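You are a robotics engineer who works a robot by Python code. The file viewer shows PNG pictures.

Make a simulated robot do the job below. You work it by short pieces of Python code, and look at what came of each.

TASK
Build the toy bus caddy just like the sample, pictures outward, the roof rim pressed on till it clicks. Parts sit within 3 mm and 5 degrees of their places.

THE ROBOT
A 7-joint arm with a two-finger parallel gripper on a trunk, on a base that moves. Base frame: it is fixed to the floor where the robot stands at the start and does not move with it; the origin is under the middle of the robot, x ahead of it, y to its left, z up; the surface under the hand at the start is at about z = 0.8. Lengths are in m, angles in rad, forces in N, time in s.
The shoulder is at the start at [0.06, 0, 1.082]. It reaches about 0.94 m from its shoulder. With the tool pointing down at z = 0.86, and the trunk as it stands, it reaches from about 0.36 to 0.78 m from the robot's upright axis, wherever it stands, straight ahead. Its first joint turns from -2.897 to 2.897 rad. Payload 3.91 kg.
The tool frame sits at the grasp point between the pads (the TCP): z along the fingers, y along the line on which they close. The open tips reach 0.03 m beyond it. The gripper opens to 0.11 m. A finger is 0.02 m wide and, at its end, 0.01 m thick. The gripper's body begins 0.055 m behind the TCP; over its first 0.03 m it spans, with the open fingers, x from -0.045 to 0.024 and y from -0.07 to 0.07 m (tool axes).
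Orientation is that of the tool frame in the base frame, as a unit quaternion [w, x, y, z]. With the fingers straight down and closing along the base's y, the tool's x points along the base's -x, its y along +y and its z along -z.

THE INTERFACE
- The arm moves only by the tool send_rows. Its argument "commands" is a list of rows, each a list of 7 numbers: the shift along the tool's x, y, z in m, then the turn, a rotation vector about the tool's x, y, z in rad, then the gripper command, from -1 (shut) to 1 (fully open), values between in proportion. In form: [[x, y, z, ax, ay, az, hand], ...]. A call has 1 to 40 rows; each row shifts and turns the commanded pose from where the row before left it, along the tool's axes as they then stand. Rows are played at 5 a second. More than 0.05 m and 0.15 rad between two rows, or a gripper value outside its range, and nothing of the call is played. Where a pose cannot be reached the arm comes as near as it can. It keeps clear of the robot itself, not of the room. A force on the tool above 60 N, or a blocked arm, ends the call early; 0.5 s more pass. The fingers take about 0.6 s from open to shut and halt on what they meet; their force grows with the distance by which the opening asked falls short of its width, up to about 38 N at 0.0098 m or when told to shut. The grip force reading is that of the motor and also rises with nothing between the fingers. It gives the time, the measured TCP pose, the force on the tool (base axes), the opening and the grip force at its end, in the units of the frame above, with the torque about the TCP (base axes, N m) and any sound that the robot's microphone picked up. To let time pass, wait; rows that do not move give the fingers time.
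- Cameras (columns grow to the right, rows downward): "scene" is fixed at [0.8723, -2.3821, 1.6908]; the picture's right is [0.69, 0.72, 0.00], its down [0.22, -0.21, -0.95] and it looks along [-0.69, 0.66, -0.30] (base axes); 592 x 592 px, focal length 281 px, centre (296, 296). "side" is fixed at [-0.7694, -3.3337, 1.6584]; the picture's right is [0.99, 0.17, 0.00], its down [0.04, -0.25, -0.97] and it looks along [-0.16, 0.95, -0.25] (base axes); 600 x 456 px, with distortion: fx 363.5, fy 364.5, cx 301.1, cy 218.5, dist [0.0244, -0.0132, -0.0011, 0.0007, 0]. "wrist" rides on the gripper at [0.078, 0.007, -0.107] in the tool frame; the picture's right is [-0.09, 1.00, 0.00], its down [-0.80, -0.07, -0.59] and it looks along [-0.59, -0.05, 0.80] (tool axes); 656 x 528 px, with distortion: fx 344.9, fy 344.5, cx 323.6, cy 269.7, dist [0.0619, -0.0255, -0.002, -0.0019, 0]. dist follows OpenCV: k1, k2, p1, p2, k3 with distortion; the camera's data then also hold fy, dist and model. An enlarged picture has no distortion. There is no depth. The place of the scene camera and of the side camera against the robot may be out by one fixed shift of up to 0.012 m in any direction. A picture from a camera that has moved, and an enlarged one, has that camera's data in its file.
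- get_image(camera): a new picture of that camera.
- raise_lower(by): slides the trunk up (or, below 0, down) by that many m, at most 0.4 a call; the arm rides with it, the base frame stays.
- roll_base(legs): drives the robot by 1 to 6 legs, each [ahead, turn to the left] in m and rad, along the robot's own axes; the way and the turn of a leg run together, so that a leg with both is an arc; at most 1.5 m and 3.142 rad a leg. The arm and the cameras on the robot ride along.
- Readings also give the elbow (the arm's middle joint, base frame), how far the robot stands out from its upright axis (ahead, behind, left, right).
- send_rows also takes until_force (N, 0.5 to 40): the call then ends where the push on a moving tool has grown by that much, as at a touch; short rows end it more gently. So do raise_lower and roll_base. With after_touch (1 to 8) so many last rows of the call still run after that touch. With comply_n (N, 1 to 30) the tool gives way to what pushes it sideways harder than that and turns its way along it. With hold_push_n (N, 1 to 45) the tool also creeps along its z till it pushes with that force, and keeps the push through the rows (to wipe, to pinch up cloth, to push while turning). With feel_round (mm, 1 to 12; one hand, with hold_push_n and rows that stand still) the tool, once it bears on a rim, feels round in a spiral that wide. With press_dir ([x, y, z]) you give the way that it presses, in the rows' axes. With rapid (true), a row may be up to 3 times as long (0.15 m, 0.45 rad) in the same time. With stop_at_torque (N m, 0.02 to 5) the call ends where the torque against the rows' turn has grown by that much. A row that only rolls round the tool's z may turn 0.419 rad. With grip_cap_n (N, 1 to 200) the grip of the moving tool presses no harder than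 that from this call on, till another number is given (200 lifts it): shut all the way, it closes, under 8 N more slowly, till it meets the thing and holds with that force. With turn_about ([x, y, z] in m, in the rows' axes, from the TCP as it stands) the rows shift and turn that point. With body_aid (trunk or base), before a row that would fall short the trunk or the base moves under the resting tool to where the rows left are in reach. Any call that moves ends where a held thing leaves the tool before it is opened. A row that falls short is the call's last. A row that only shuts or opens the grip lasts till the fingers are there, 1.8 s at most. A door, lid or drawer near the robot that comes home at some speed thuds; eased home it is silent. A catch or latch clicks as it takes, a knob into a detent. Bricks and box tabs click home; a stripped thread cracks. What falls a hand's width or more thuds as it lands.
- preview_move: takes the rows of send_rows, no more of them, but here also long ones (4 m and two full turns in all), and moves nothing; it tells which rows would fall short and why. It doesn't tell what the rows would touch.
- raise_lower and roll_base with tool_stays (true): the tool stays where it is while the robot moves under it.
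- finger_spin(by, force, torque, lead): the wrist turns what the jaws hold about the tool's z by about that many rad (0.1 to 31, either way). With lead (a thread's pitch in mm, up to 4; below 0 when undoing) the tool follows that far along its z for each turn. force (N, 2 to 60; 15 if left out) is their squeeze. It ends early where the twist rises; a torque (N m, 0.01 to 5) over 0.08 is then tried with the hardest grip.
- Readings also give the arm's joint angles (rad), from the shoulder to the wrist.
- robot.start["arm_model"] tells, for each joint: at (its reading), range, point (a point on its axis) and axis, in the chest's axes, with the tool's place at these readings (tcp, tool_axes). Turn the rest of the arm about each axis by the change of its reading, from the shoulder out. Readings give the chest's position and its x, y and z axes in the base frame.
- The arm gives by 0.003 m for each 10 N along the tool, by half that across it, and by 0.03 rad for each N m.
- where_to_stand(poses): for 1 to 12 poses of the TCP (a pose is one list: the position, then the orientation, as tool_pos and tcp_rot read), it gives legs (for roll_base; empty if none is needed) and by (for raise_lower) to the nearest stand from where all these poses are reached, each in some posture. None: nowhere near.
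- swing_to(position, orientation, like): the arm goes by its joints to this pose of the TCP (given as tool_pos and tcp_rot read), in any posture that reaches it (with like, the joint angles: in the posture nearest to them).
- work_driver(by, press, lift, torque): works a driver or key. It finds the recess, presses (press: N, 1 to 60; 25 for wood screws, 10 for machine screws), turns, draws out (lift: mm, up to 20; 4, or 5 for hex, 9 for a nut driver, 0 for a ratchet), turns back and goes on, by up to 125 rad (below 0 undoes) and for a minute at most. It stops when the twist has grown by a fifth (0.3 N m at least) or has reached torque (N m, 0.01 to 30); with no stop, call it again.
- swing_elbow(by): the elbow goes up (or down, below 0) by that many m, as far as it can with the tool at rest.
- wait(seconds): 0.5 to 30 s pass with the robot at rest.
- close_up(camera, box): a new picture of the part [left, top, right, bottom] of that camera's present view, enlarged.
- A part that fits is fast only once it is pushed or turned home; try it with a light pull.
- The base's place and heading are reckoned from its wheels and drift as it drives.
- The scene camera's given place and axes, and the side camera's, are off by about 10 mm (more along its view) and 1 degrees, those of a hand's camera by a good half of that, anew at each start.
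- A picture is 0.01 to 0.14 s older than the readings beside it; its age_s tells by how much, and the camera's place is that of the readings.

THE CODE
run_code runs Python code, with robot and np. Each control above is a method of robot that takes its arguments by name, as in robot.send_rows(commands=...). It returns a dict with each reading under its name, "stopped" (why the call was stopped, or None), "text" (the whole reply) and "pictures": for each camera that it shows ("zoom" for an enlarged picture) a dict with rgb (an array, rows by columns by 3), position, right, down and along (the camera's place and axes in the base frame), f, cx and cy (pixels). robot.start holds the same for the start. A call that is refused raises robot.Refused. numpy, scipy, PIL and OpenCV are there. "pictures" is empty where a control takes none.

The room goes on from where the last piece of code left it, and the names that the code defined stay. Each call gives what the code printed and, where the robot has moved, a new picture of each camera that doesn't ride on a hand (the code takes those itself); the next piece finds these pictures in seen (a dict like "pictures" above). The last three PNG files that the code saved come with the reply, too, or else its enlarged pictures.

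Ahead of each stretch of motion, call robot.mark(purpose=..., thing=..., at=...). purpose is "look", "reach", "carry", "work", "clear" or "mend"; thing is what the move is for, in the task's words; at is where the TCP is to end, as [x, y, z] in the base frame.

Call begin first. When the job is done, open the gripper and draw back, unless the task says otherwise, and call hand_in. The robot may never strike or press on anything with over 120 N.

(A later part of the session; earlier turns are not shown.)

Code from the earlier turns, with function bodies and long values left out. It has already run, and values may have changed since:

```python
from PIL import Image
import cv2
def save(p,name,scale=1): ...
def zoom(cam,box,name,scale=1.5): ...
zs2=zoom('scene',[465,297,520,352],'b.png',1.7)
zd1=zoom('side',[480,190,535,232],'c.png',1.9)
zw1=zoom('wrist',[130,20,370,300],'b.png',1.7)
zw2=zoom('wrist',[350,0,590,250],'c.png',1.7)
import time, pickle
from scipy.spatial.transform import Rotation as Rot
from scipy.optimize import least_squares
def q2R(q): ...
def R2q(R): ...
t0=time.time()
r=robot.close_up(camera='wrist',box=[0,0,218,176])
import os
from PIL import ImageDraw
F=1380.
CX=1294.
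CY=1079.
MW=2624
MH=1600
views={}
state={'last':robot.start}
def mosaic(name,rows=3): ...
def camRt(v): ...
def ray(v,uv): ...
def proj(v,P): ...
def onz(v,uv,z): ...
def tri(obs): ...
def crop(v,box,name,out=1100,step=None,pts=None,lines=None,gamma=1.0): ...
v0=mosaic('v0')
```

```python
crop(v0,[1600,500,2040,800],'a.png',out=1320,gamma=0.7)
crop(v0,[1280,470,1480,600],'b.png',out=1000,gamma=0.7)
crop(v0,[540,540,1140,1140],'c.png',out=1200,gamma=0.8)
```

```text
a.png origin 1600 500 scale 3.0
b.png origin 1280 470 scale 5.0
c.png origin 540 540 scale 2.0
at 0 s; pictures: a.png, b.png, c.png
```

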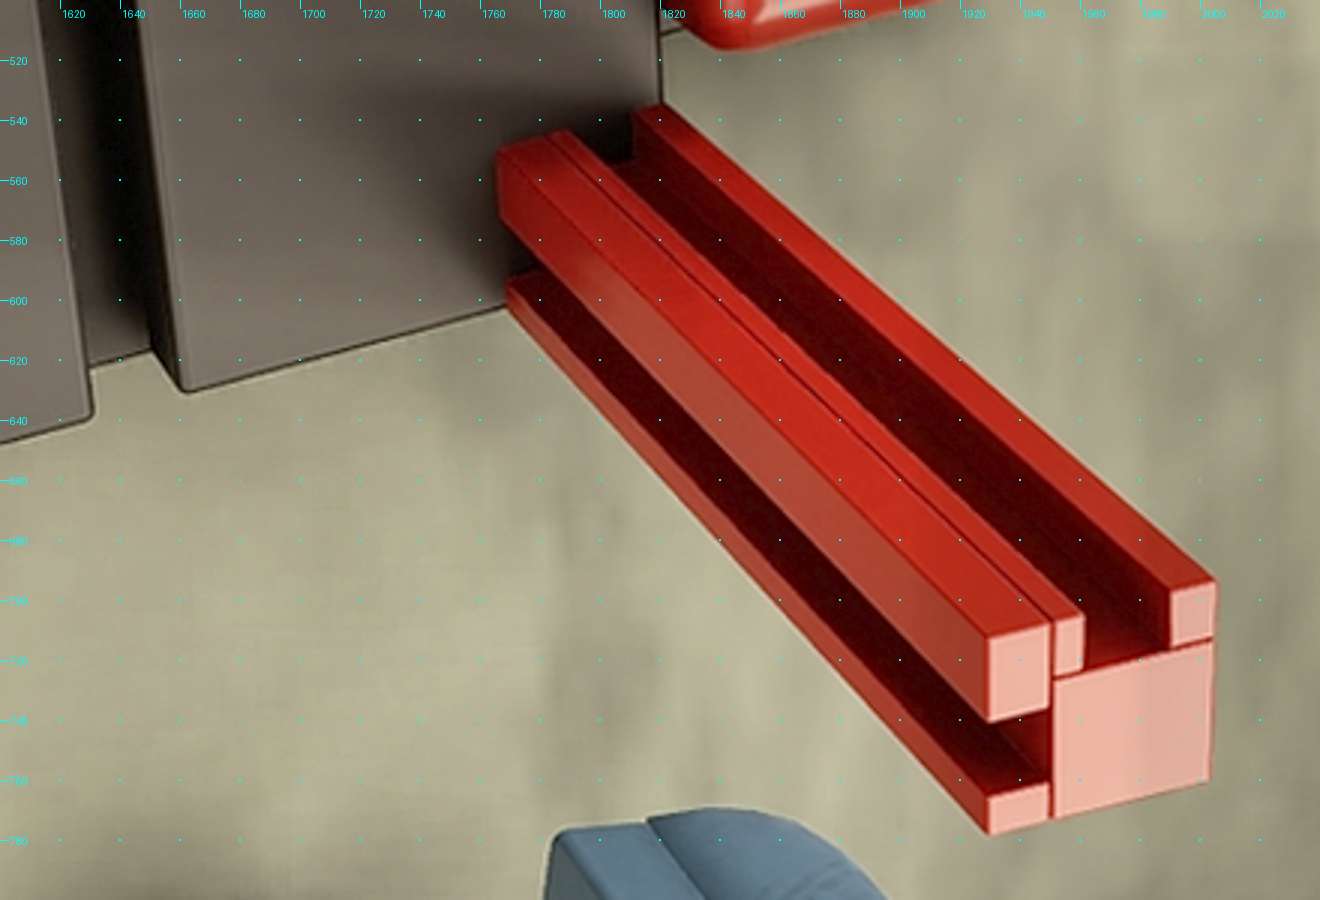

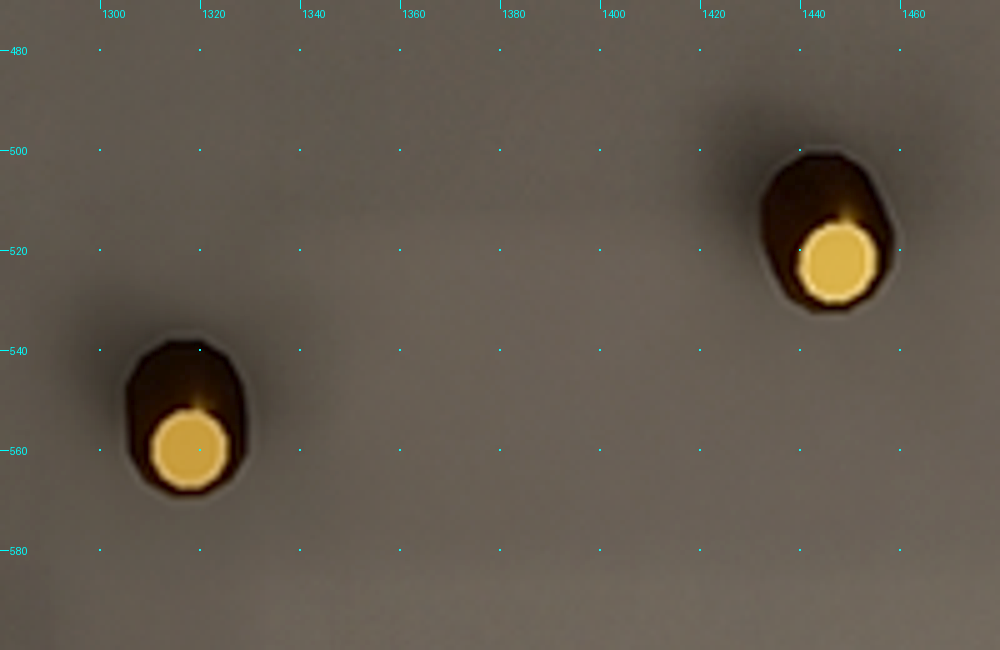

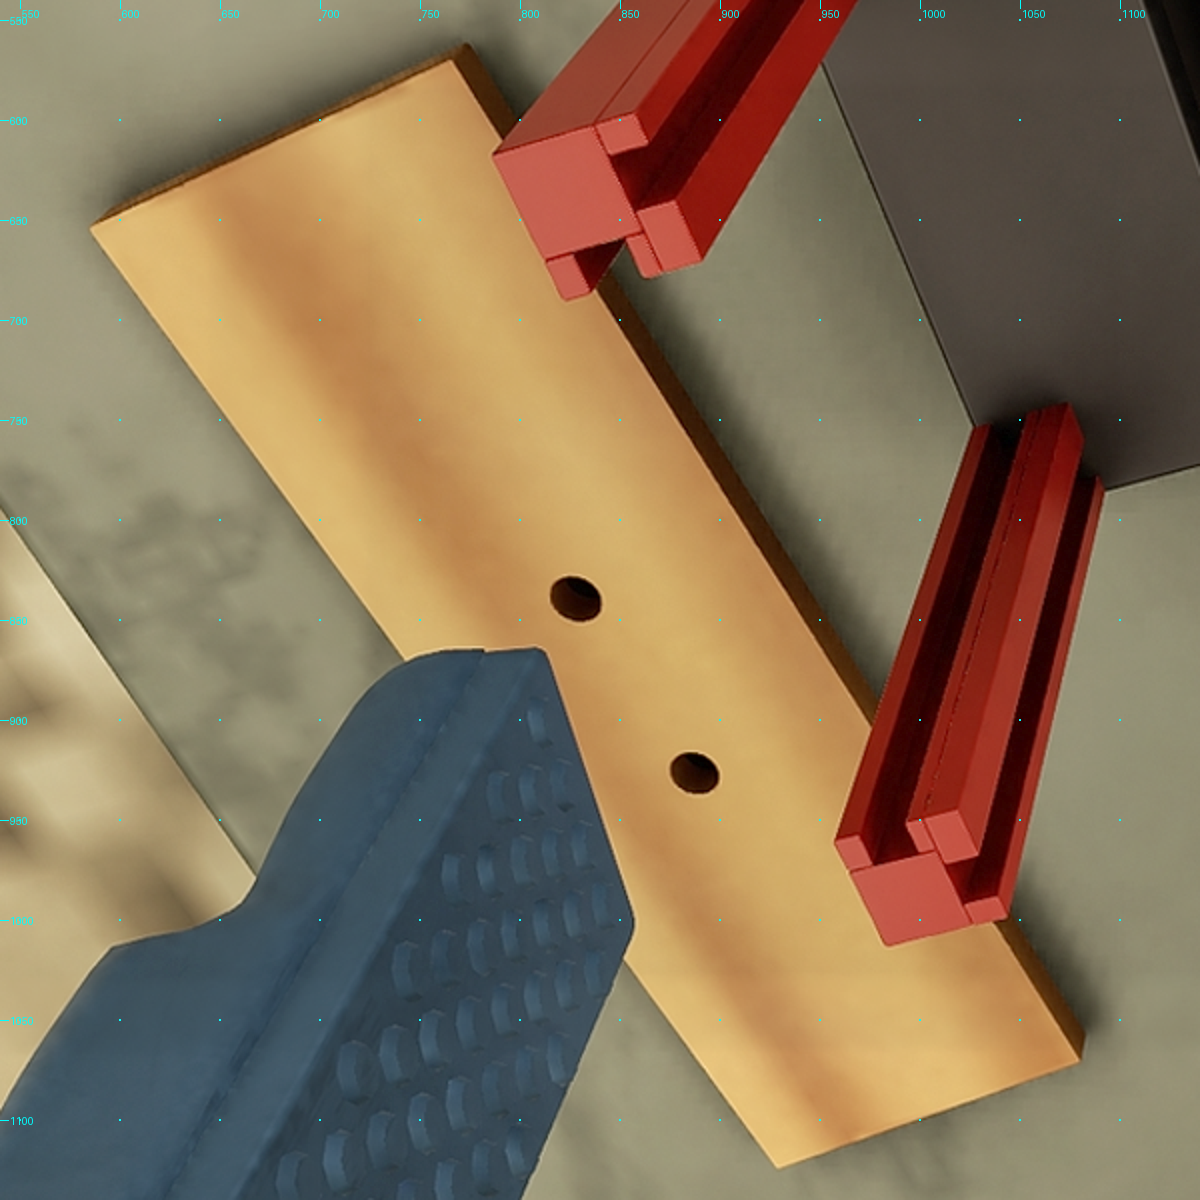

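```python
def cvt(o,s,d): return [(k,np.array(o)+np.array(p)/s) for k,p in d]
obs0=cvt((760,380),3,[("-L,W,H1",(78,712)),("-L+a,W,H1",(232,666)),("-L+b,W,H1",(294,648)),("-L+b,W-g0,H1",(314,697)),("-L+b,W-g1,H1",(353,779)),("-L+b,W-b,H1",(394,870)),("-L+g1,W-b,H1",(305,898)),("-L+g0,W-b,H1",(227,921)),("-L,W-b,H1",(186,933)),("-L,W,H0",(452,270)),("-L+b,W,H0",(605,224)),("-L,W,0",(515,198)),("-L+b,W-b,H0",(676,398)),("-s-sw,W,H0",(932,123)),("-s+sw,W,H0",(1027,95)),("-s-sw,W,H0-sd",(950,93)),("-s+sw,W,H0-sd",(1039,64))])
obs0+=cvt((920,700),3,[("-L,-W,H1",(188,941)),("-L+b,-W,H1",(373,897)),("-L+b,-W+g0,H1",(358,863)),("-L+b,-W+g1,H1",(329,803)),("-L+b,-W+b,H1",(297,733)),("-L+g1,-W+b,H1",(218,752)),("-L+g0,-W+b,H1",(148,770)),("-L,-W+b,H1",(110,780)),("-L,-W+b,H0",(320,160)),("-L+b,-W+b,H0",(463,123)),("-L+b,-W,H0",(518,257)),("-s-sw,-W,H0",(802,180)),("-s+sw,-W,H0",(884,157))])
obs0+=cvt((1560,150),3,[("L,W,H1",(1385,290)),("L-b,W,H1",(1108,373)),("L-b,W-g0,H1",(1108,434)),("L-b,W-g1,H1",(1108,539)),("L-b,W-b,H1",(1109,657)),("L-g1,W-b,H1",(1220,625)),("L-g0,W-b,H1",(1320,596)),("L,W-b,H1",(1376,580)),("L,W,H0",(732,122)),("L-b,W,H0",(546,183)),("L,W,0",(626,98)),("L-b,W-b,H0",(558,392)),("s+sw,W,H0",(171,302)),("s-sw,W,H0",(62,336)),("s+sw,W,H0-sd",(137,286)),("s-sw,W,H0-sd",(32,317))])
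obs0+=cvt((1600,500),3,[("L,-W,H1",(1211,781)),("L-b,-W,H1",(988,836)),("L-b,-W+g0,H1",(988,797)),("L-b,-W+g1,H1",(988,723)),("L-b,-W+b,H1",(987,638)),("L-g1,-W+b,H1",(1085,613)),("L-g0,-W+b,H1",(1170,591)),("L,-W+b,H1",(1217,579)),("L,-W+b,H0",(662,102)),("L-b,-W+b,H0",(496,149)),("L-b,-W,H0",(506,307)),("s+sw,-W,H0",(184,394)),("s-sw,-W,H0",(95,418))])
obs0+=cvt((1280,470),5,[("-p,0,H0+ph",(190,449)),("p,0,H0+ph",(837,262))])
D=dict(L=.1,W=.042,H0=.025,H1=.13,a=.01,b=.014,g0=.003,g1=.008,s=.06,sw=.004,sd=.008,p=.016,ph=.008)
def Rz(a): return Rot.from_rotvec([0,0,a]).as_matrix()
keys=list(D)
Rc0,tc0=camRt(v0)
def res(x):
    d=dict(zip(keys,x[5:]))
    P=np.array([eval(k,{},d) for k,_ in obs0],float)@Rz(x[2]).T+[x[0],x[1],0.8]
    R=Rot.from_rotvec([x[3],x[4],0]).as_matrix()@Rc0
    c=(P-tc0)@R
    return (np.stack([CX+F*c[:,0]/c[:,2],CY+F*c[:,1]/c[:,2]],1)-np.array([u for _,u in obs0])).ravel()
sol=least_squares(res,[.42,0,1.75,0,0]+list(D.values()),x_scale=0.01)
print(sol.x[:5],np.degrees(sol.x[2:5]),{k:round(v*1000,2) for k,v in zip(keys,sol.x[5:])},np.sqrt(np.mean(sol.fun**2)),np.abs(sol.fun).max())
Rfix=Rot.from_rotvec([sol.x[3],sol.x[4],0]).as_matrix()@Rc0
v0c=dict(v0,right=Rfix[:,0],down=Rfix[:,1],along=Rfix[:,2])
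pl=[onz(v0c,np.array([540,540])+np.array(p)/2,0.806) for p in [(90,229),(452,59),(1080,1061),(778,1169),(576,598),(695,773)]]
print(np.array(pl)); print([np.linalg.norm(pl[i]-pl[(i+1)%4]) for i in range(4)],np.linalg.norm(pl[4]-pl[5]))
Rt=q2R(v0['tq']); print('cam in tool',Rt.T@(tc0-v0['tp']),Rt.T@Rc0)
crop(v0,[1600,740,2100,1060],'a.png',out=1250)
crop(v0,[2000,0,2624,800],'b.png',out=1200)
crop(v0,[2100,800,2624,1460],'c.png',out=990)
```

```text
[ 0.4287  0.0125  1.7534  0.0175 -0.0061] [100.4628   1.0044  -0.3503] {'L': np.float64(102.32), 'W': np.float64(42.76), 'H0': np.float64(26.32), 'H1': np.float64(129.52), 'a': np.float64(9.68), 'b': np.float64(13.42), 'g0': np.float64(2.73), 'g1': np.float64(7.74), 's': np.float64(58.58), 'sw': np.float64(3.82), 'sd': np.float64(11.38), 'p': np.float64(15.61), 'ph': np.float64(8.26)} 0.5007965580112573 1.5195846278975296
[[ 0.4462 -0.1977  0.806 ]
 [ 0.4291 -0.1434  0.806 ]
 [ 0.5941 -0.0923  0.806 ]
 [ 0.6112 -0.1464  0.806 ]
 [ 0.505  -0.1495  0.806 ]
 [ 0.5351 -0.1402  0.806 ]]
[np.float64(0.056883425162566705), np.float64(0.1727341617879733), np.float64(0.05673421275821623), np.float64(0.17280181273394477)] 0.03158847219251637
cam in tool [ 0.0783  0.0059 -0.1069] [[-0.0874 -0.8017 -0.5913]
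 [ 0.9962 -0.0703 -0.0519]
 [-0.     -0.5935  0.8048]]
a.png origin 1600 740 scale 2.5
b.png origin 2000 0 scale 1.5
c.png origin 2100 800 scale 1.5
at 0 s; pictures: a.png, b.png, c.png
```

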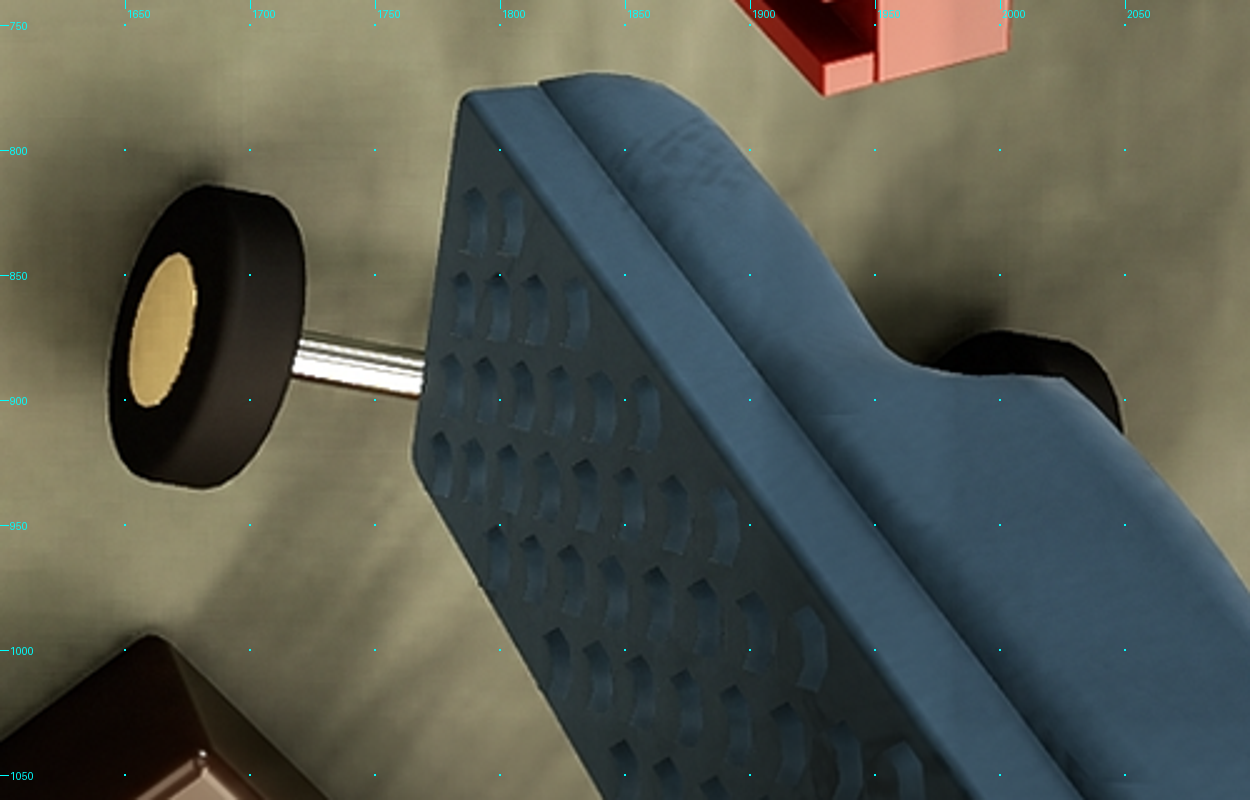

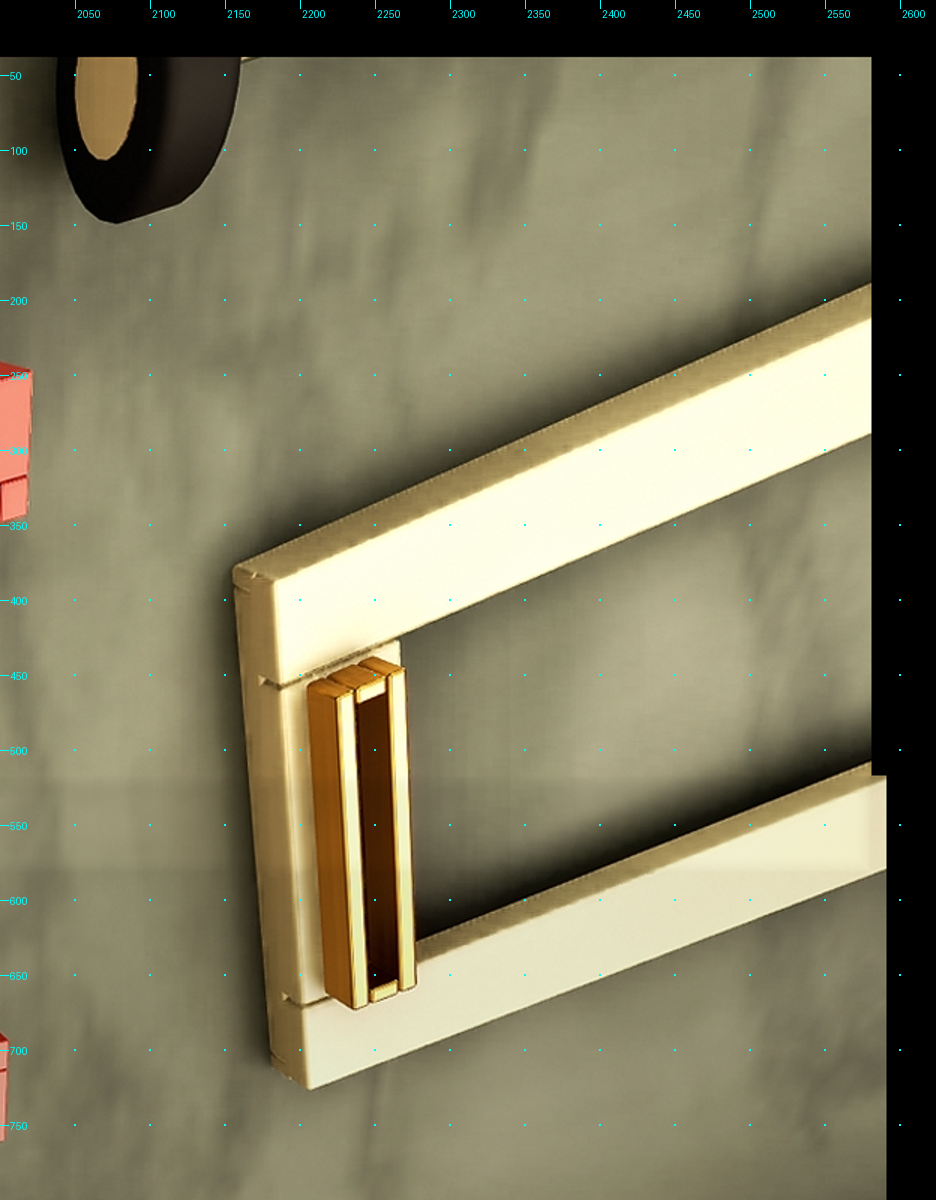

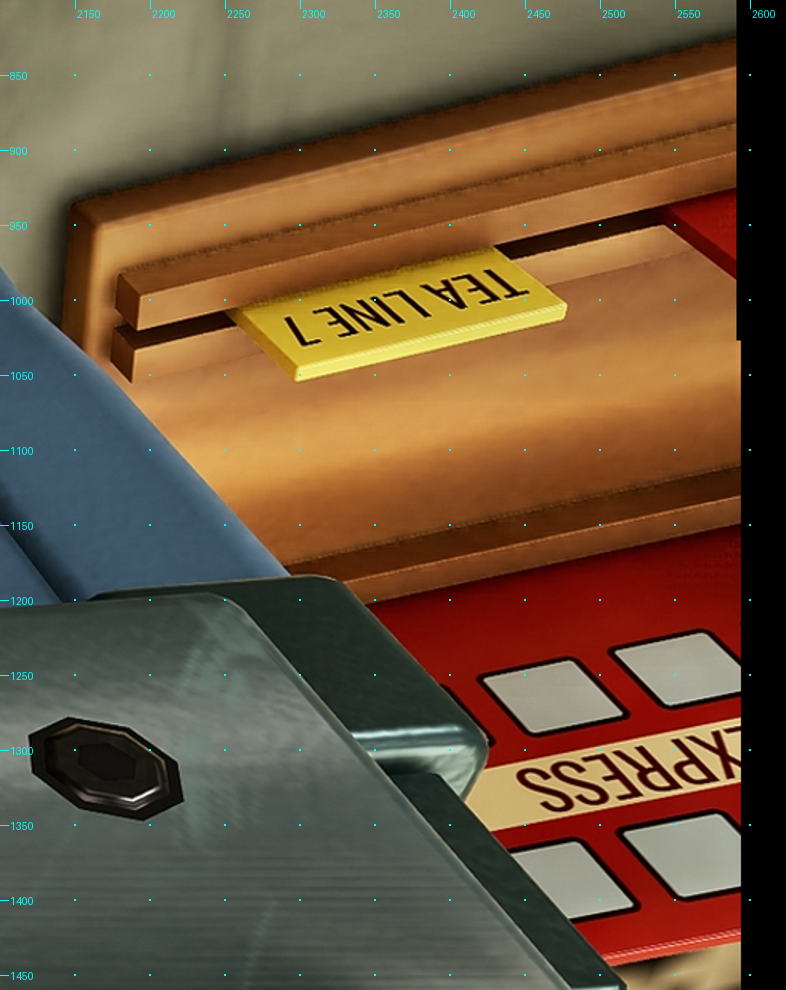

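```python
fing=[((1,1),(1784.3,776.8)),((-1,1),(1764.5,925.2)),((1,-1),(812.5,864.5)),((-1,-1),(857.5,1002.5))]
Rct=Rt.T@Rfix
def resf(x):
    P=np.array([[a*x[4],b*0.055,0.03] for (a,b),_ in fing]); R=Rz(x[3])@Rct
    c=(P-x[:3])@R
    return (np.stack([CX+F*c[:,0]/c[:,2],CY+F*c[:,1]/c[:,2]],1)-np.array([u for _,u in fing])).ravel()
sf=least_squares(resf,[.078,.007,-.107,0,.01],x_scale=.01); print(sf.x,sf.fun,np.degrees(sf.x[3]))
def fmosaic(cam,box,name,z=6):
    f0={'scene':281.,'side':364.}[cam]; Wd,Ht={'scene':(592,592),'side':(600,456)}[cam]
    tw,th=Wd/z,Ht/z; ps=[]
    nx=int(np.ceil((box[2]-box[0]-6)/(tw-6))); ny=int(np.ceil((box[3]-box[1]-6)/(th-6)))
    for j in range(ny):
        for i in range(nx):
            l=box[0]+i*(tw-6); t=box[1]+j*(th-6); l=min(l,Wd-tw)
            ps.append(robot.close_up(camera=cam,box=[int(l),int(t),int(l+tw),int(t+th)])['pictures']['zoom'])
    Fm=f0*12; s0=Fm/ps[0]['f']; cx=ps[0]['cx']*s0; cy=ps[0]['cy']*s0
    mw_,mh_=int((box[2]-box[0])*12),int((box[3]-box[1])*12)
    acc=np.zeros((mh_,mw_,3),np.float32); wt=np.zeros((mh_,mw_),np.float32)
    for p in ps:
        s=Fm/p['f']; M=np.array([[s,0,cx-0.5-s*(p['cx']-0.5)],[0,s,cy-0.5-s*(p['cy']-0.5)]])
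        im=p['rgb'].astype(np.float32); h,w=im.shape[:2]
        yy,xx=np.mgrid[0:h,0:w]; m=np.clip(np.minimum(np.minimum(xx,w-1-xx),np.minimum(yy,h-1-yy))-1,0,10).astype(np.float32)
        mw=cv2.warpAffine(m,M,(mw_,mh_)); acc+=cv2.warpAffine(im,M,(mw_,mh_),flags=cv2.INTER_CUBIC,borderMode=cv2.BORDER_REPLICATE)*mw[...,None]; wt+=mw
    v=dict(ps[0]); v.update(rgb=np.clip(acc/np.maximum(wt,1e-6)[...,None],0,255).astype(np.uint8),f=Fm,cx=cx,cy=cy,name=name,wrist=False,cam=cam)
    views[name]=v; return v
sc0=fmosaic('scene',[463,288,561,366],'sc0'); sd0=fmosaic('side',[470,188,566,236],'sd0')
crop(sc0,[0,0,1176,936],'a.png',out=1500); crop(sd0,[0,0,1152,576],'b.png',out=1728)
```

```text
[ 0.079   0.0039 -0.1121  0.0016  0.0095] [-0.1135  0.3273  0.1333 -0.2365 -0.5509 -0.1829  0.5789  0.0781] 0.09373626015765663
a.png origin 0 0 scale 1.2755
b.png origin 0 0 scale 1.5
at 0 s; pictures: a.png, b.png
```

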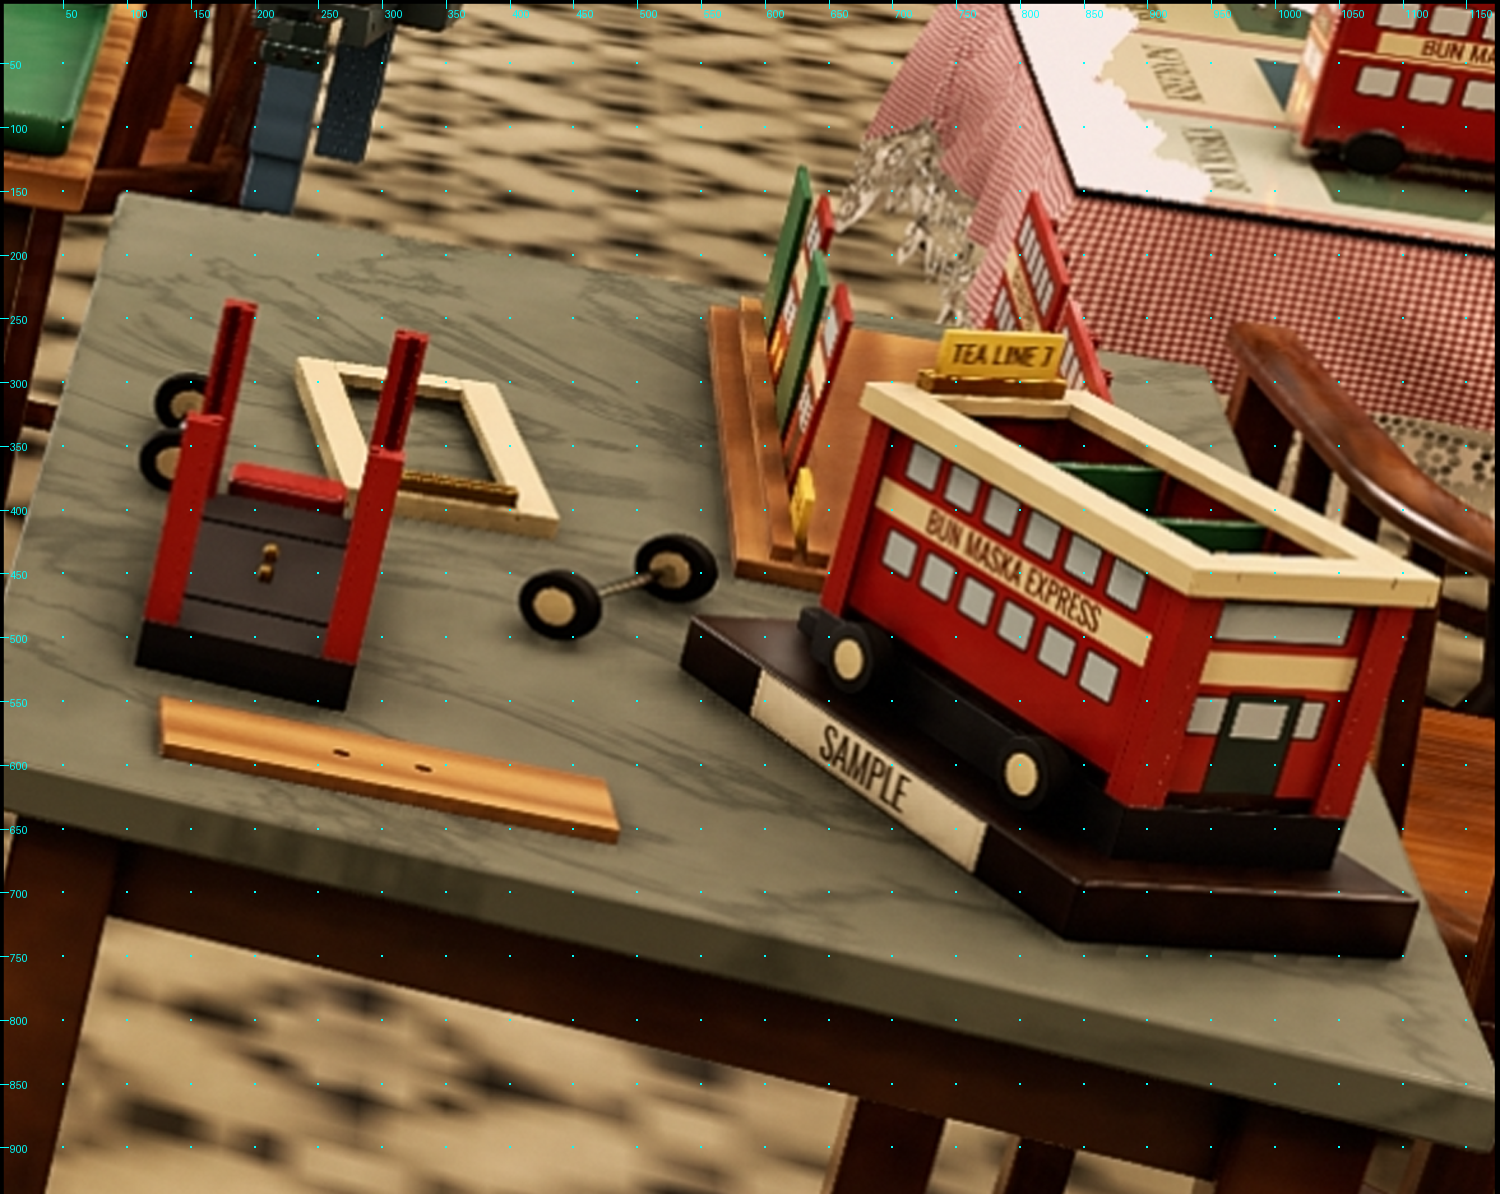

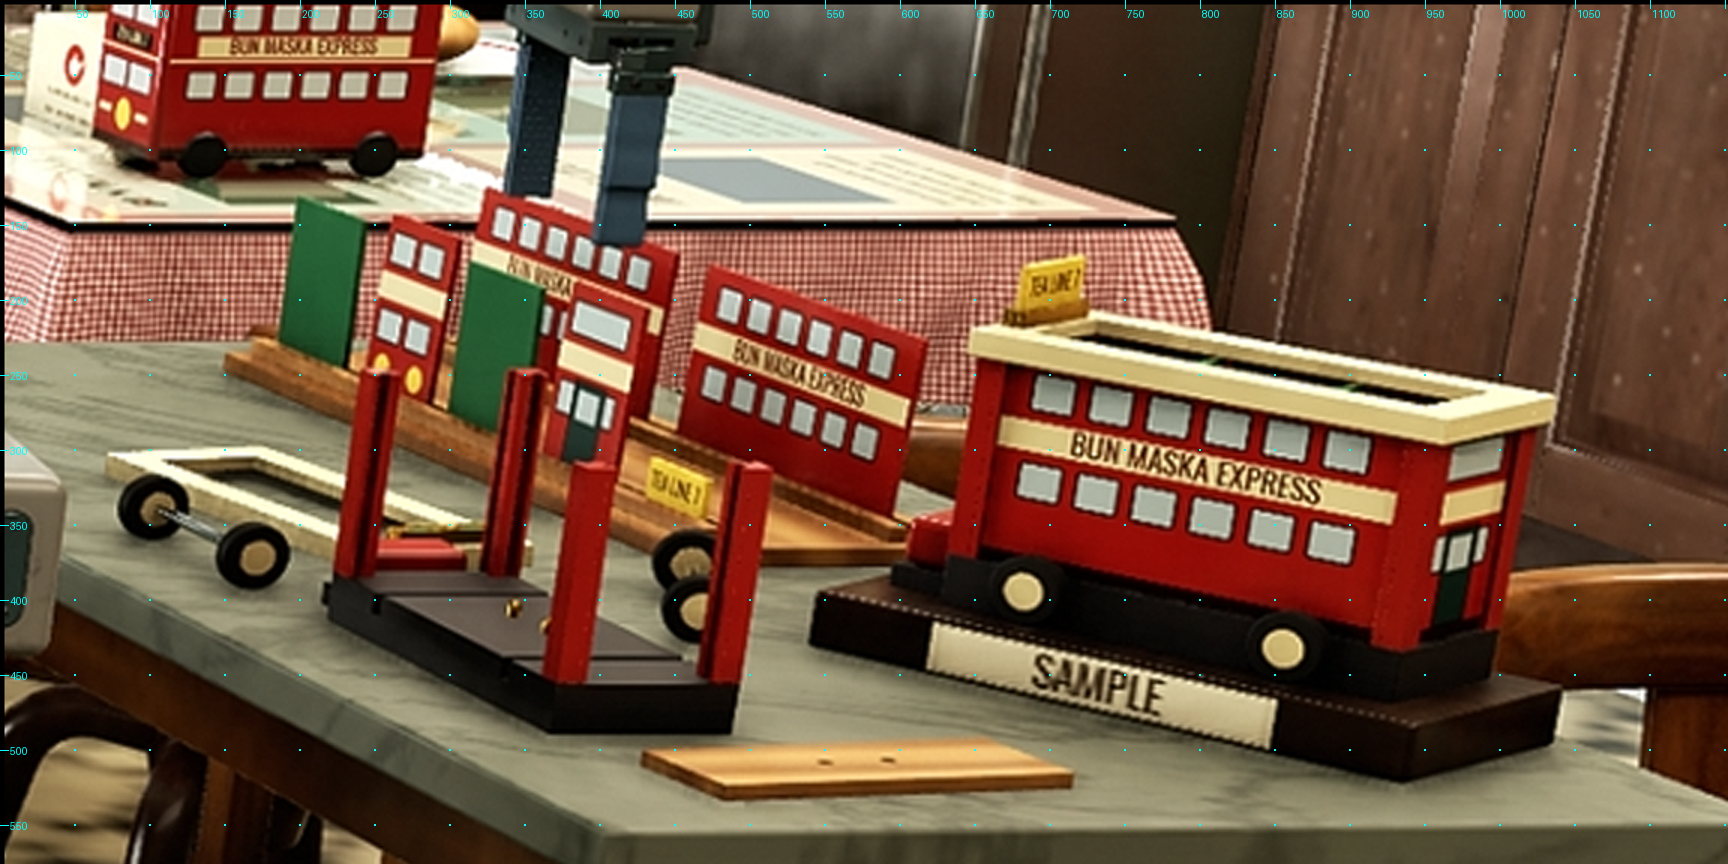

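```python
# general bundle adjustment
PAR={}; PRI={}; OBS=[]; FR={}
def par(k,v,s=None):
    PAR[k]=float(v)
    if s is not None: PRI[k]=(float(v),s)
Rg=Rt.T@Rc0; tg=np.array([0.078,0.0066,-0.107])   # given hand-eye
for k,v in zip(keys,sol.x[5:]): par(k,v*1.014)
par('zt',0.8,0.003)
for i,c in enumerate('xyz'):
    par('he_t'+c,0,0.006); par('he_r'+c,0,0.015)
    for cam in('scene','side'): par(cam+'_t'+c,0,0.015); par(cam+'_r'+c,0,0.02)
par('padx',0.0095,0.0005); par('pady',0.055,0.0003); par('padz',0.03,0.0005)
def addview(n,st=0.0002,sr=0.0004):
    for c in 'xyz': par(f'{n}_t{c}',0,st); par(f'{n}_r{c}',0,sr)
def rv(w):
    return cv2.Rodrigues(np.asarray(w,float))[0]
def g3(d,p): return np.array([d[p+'x'],d[p+'y'],d[p+'z']])
def toolpose(n,d=None):
    d=d or PAR; v=views[n]
    if 'Rn' not in v:
        R,t=camRt(v); v['Rn']=R@Rg.T; v['tcam']=t
    Rn=v['Rn']; tn=v['tcam']-Rn@tg
    if n+'_tx' in d: return rv(g3(d,n+'_r'))@Rn, tn+g3(d,n+'_t')
    return Rn,tn
def campose(n,d=None):
    d=d or PAR; v=views[n]
    if v['wrist']:
        R,t=toolpose(n,d); return R@rv(g3(d,'he_r'))@Rg, t+R@(tg+g3(d,'he_t'))
    if 'R0' not in v: v['R0'],v['t0']=camRt(v)
    return rv(g3(d,v['cam']+'_r'))@v['R0'], v['t0']+g3(d,v['cam']+'_t')
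def V(n):
    R,t=campose(n); return dict(views[n],right=R[:,0],down=R[:,1],along=R[:,2],position=t)
def frame(fr,n=None,d=None):
    d=d or PAR
    if fr=='w': return np.eye(3),np.zeros(3)
    if fr=='tool': return toolpose(n,d)
    k=FR[fr]
    if k=='table': return rv([0,0,d[fr+'_a']]),np.array([d[fr+'_x'],d[fr+'_y'],d['zt']])
    R=rv(g3(d,fr+'_r'))@k[1]; t=g3(d,fr+'_t')
    if k[0]=='free': return R,t
    Rt_,tt=toolpose(n,d); return Rt_@R,tt+Rt_@t
def tableframe(fr,x,y,a):
    FR[fr]='table'; par(fr+'_x',x); par(fr+'_y',y); par(fr+'_a',a)
def freeframe(fr,R,t,kind='free',sr=0.05,st=0.02):
    FR[fr]=(kind,np.array(R)); sr=np.broadcast_to(sr,3); st=np.broadcast_to(st,3)
    for i,c in enumerate('xyz'): par(f'{fr}_t{c}',t[i],st[i]); par(f'{fr}_r{c}',0,sr[i])
def add(n,fr,lst,sig=0.7):
    OBS.append(dict(n=n,fr=fr,ex=[k for k,_ in lst],code=compile('['+','.join('('+k+')' for k,_ in lst)+']','','eval'),uv=np.array([u for _,u in lst],float),sig=sig))
def ores(o,d):
    Rf,tf=frame(o['fr'],o['n'],d); P=np.array(eval(o['code'],{'np':np},d),float)@Rf.T+tf
    R,t=campose(o['n'],d); v=views[o['n']]; c=(P-t)@R
    uv=np.stack([v['cx']+v['f']*c[:,0]/c[:,2],v['cy']+v['f']*c[:,1]/c[:,2]],1)
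    if o.get('line'):
        a,b=uv[0::2],uv[1::2]; e=b-a; e/=np.linalg.norm(e,axis=1)[:,None]; q=o['uv']-a
        return (e[:,0]*q[:,1]-e[:,1]*q[:,0])[:,None]
    return uv-o['uv']
def solve(free=None,obs=None,show=True):
    free=list(PAR) if free is None else free; obs=OBS if obs is None else obs
    pk=[k for k in free if k in PRI]
    def f(x):
        d=dict(PAR); d.update(zip(free,x))
        return np.concatenate([ores(o,d).ravel()/o['sig'] for o in obs]+[[(d[k]-PRI[k][0])/PRI[k][1] for k in pk]])
    s=least_squares(f,[PAR[k] for k in free],x_scale=0.01,loss='soft_l1',f_scale=2.5,max_nfev=40)
    PAR.update(zip(free,map(float,s.x)))
    C=np.linalg.pinv(s.jac.T@s.jac); SD.update(zip(free,np.sqrt(np.diag(C))))
    if show: print(' '.join(f"{o['n']}/{o['fr']}:{np.sqrt(np.mean(ores(o,PAR)**2)):.2f}({np.abs(ores(o,PAR)).max():.1f})" for o in obs))
SD={}
def pp(*pre): print('; '.join(f'{k}={PAR[k]*1000:.2f}±{SD.get(k,0)*1000:.2f}' for k in PAR if any((k.startswith(p[:-1]) if p.endswith('*') else k==p) for p in pre)))
addview('v0'); tableframe('ch',*sol.x[:3]); add('v0','ch',obs0)
add('v0','tool',[(f'{a}*padx,{b}*pady,padz',u) for (a,b),u in fing])
tableframe('pl',0.52,-0.145,0.3); par('pL',.0875); par('pW',.029); par('pT',.006)
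add('v0','pl',cvt((540,540),2,[('-pL,-pW,pT',(90,229)),('-pL,pW,pT',(452,59)),('pL,pW,pT',(1080,1061)),('pL,-pW,pT',(778,1169)),('-p,0,pT',(576,598)),('p,0,pT',(695,773)),('-pL,pW,0',(468,42)),('pL,pW,0',(1086,1037))]))
add('sc0','ch',cvt((0,0),1.2755,[('-L,W,H1',(189,417)),('-L,W,0',(135,663)),('-L,-W,0',(346,711)),('-L,-W,H0',(357,664)),('-L,W,H0',(143,619)),('-L,-W,H1',(403,457)),('L,W,H1',(226,299)),('L,-W,H1',(429,333))]),1.5)
add('sc0','pl',cvt((0,0),1.2755,[('-pL,pW,pT',(161,698)),('-pL,-pW,pT',(160,745)),('pL,-pW,pT',(619,831)),('pL,pW,pT',(605,779)),('-p,0,pT',(341,752)),('p,0,pT',(423,768))]),1.5)
add('sd0','ch',cvt((0,0),1.5,[('-L,W,0',(551,734)),('-L,-W,0',(732,733)),('-L,W,H0',(556,684)),('-L,-W,H0',(740,684)),('-L,W,H1',(588,468)),('-L,-W,H1',(772,468)),('L,W,H1',(361,370)),('L,W,0',(328,618))]),1.5)
add('sd0','pl',cvt((0,0),1.5,[('-pL,pW,pT',(642,752)),('-pL,-pW,pT',(724,787)),('pL,-pW,pT',(1074,773)),('pL,pW,pT',(982,738)),('-p,0,pT',(825,762)),('p,0,pT',(888,760))]),1.5)
solve(); pp('zt','he_*','pad*','ch_*','pl_*','scene*','side*',*keys,'pL','pW','pT')
S,Dd=V('sc0'),V('sd0')
for nm,a,b in [('g1a',(297,197),(802,166)),('g1b',(364,219),(808,190)),('fa',(393,214),(823,197)),('fb',(460,237),(829,226)),('g2a',(471,262),(818,250)),('g2b',(544,290),(824,285)),('ba',(573,285),(841,285)),('bb',(646,309),(848,320)),('s1a',(485,188),(1033,193)),('s1b',(679,252),(1064,288)),('s2a',(709,266),(1072,300)),('sga',(650,455),(805,468)),('sgb',(712,478),(811,500)),('A1',(257,557),(172,462)),('A2',(158,509),(187,405)),('B1',(695,612),(553,607)),('B2',(690,568),(669,570)),('r1',(106,452),(299,357)),('r2',(258,447),(495,384)),('r3',(533,543),(559,518)),('smp1',(972,328),(865,383)),('smp2',(1443,421),(1195,571)),('smp3',(1554,394),(1439,578)),('sign',(1020,266),(945,331)),('sign2',(1086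,255),(1065,335))]:
    P,e=tri([(Dd,np.array(a)/1.5),(S,np.array(b)/1.2755)]); print(nm,P,float(e[0]))
print(tri([(V('v0'),(1665,872)),(S,np.array((553,607))/1.2755)]))
```

```text
v0/ch:0.52(1.5) v0/tool:0.33(0.6) v0/pl:0.30(0.7) sc0/ch:1.14(2.2) sc0/pl:1.31(3.6) sd0/ch:0.82(1.7) sd0/pl:0.62(1.2)
L=103.93±0.40; W=43.44±0.17; H0=25.92±0.36; H1=130.80±0.53; a=9.83±0.14; b=13.63±0.06; g0=2.78±0.05; g1=7.86±0.06; s=59.51±0.24; sw=3.88±0.05; sd=11.53±0.45; p=15.90±0.11; ph=8.38±0.42; zt=799.90±1.55; he_tx=0.95±0.43; he_rx=-17.50±0.60; scene_tx=20.03±8.86; scene_rx=0.00±3.41; side_tx=1.59±11.09; side_rx=-0.67±3.04; he_ty=-2.65±0.15; he_ry=-6.01±0.62; scene_ty=3.12±9.27; scene_ry=-7.79±3.43; side_ty=1.59±11.80; side_ry=-2.12±3.14; he_tz=-4.96±0.88; he_rz=1.81±0.88; scene_tz=-0.04±8.90; scene_rz=7.19±2.95; side_tz=7.36±11.69; side_rz=0.89±2.90; padx=9.50±0.07; pady=54.97±0.29; padz=30.04±0.49; ch_x=429.19±0.57; ch_y=9.99±0.23; ch_a=1751.57±0.95; pl_x=520.88±0.81; pl_y=-149.41±0.57; pl_a=299.42±1.40; pL=87.38±0.32; pW=28.74±0.15; pT=7.03±0.31
g1a [0.5129 0.6883 0.9065] 0.06
g1b [0.5273 0.6172 0.91  ] 1.49
fa [0.5367 0.5986 0.9148] 0.74
fb [0.5507 0.531  0.9164] 0.23
g2a [0.5511 0.5106 0.9068] 0.2
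g2b [0.5658 0.4401 0.9071] 0.7
ba [0.5746 0.4246 0.9134] 0.57
bb [0.5886 0.3579 0.9147] 0.12
s1a [0.6171 0.6969 0.9139] 0.0
s1b [0.6568 0.5079 0.9153] 1.45
s2a [0.6635 0.4834 0.9146] 0.3
sga [0.5902 0.3281 0.8411] 0.59
sgb [0.6019 0.2743 0.8421] 0.64
A1 [0.3475 0.1579 0.8182] 0.23
A2 [0.3274 0.2577 0.8181] 0.02
B1 [0.5343 0.0929 0.815 ] 0.16
B2 [0.5638 0.1857 0.8159] 0.66
r1 [0.3438 0.4111 0.8121] 0.72
r2 [0.4323 0.4453 0.8112] 0.1
r3 [0.5066 0.2382 0.8123] 0.25
smp1 [0.6323 0.0722 0.9684] 0.6
smp2 [ 0.7716 -0.089   0.9659] 0.18
smp3 [ 0.8432 -0.0329  0.9689] 0.04
sign [0.6544 0.0843 0.9975] 0.73
sign2 [0.6942 0.1107 0.9994] 0.3
(array([0.5351, 0.0884, 0.8166]), [np.float64(0.2), np.float64(0.2)])
at 0 s; pictures: none, as the robot has not moved
```

```python
gs=fmosaic('scene',[452,232,522,312],'gs'); gd=fmosaic('side',[476,150,536,208],'gd')
Rt0,tt0=toolpose('v0')
def boxlines(v,R,t,lo,hi):
    C=np.array([[x,y,z] for x in(lo[0],hi[0]) for y in(lo[1],hi[1]) for z in(lo[2],hi[2])])@R.T+t
    U=proj(v,C); return [(U[i],U[j]) for i in range(8) for j in range(i+1,8) if bin(i^j).count('1')==1]
for n,fn in(('gs','a.png'),('gd','b.png')):
    v=V(n); crop(v,[0,0,v['rgb'].shape[1],v['rgb'].shape[0]],fn,out=1300,lines=boxlines(v,Rt0,tt0,(-.045,-.07,-.085),(.024,.07,-.055)),pts=proj(v,[tt0,campose('v0')[1]]),gamma=0.7)
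```

```text
a.png origin 0 0 scale 1.3542
b.png origin 0 0 scale 1.8056
at 0 s; pictures: a.png, b.png
```

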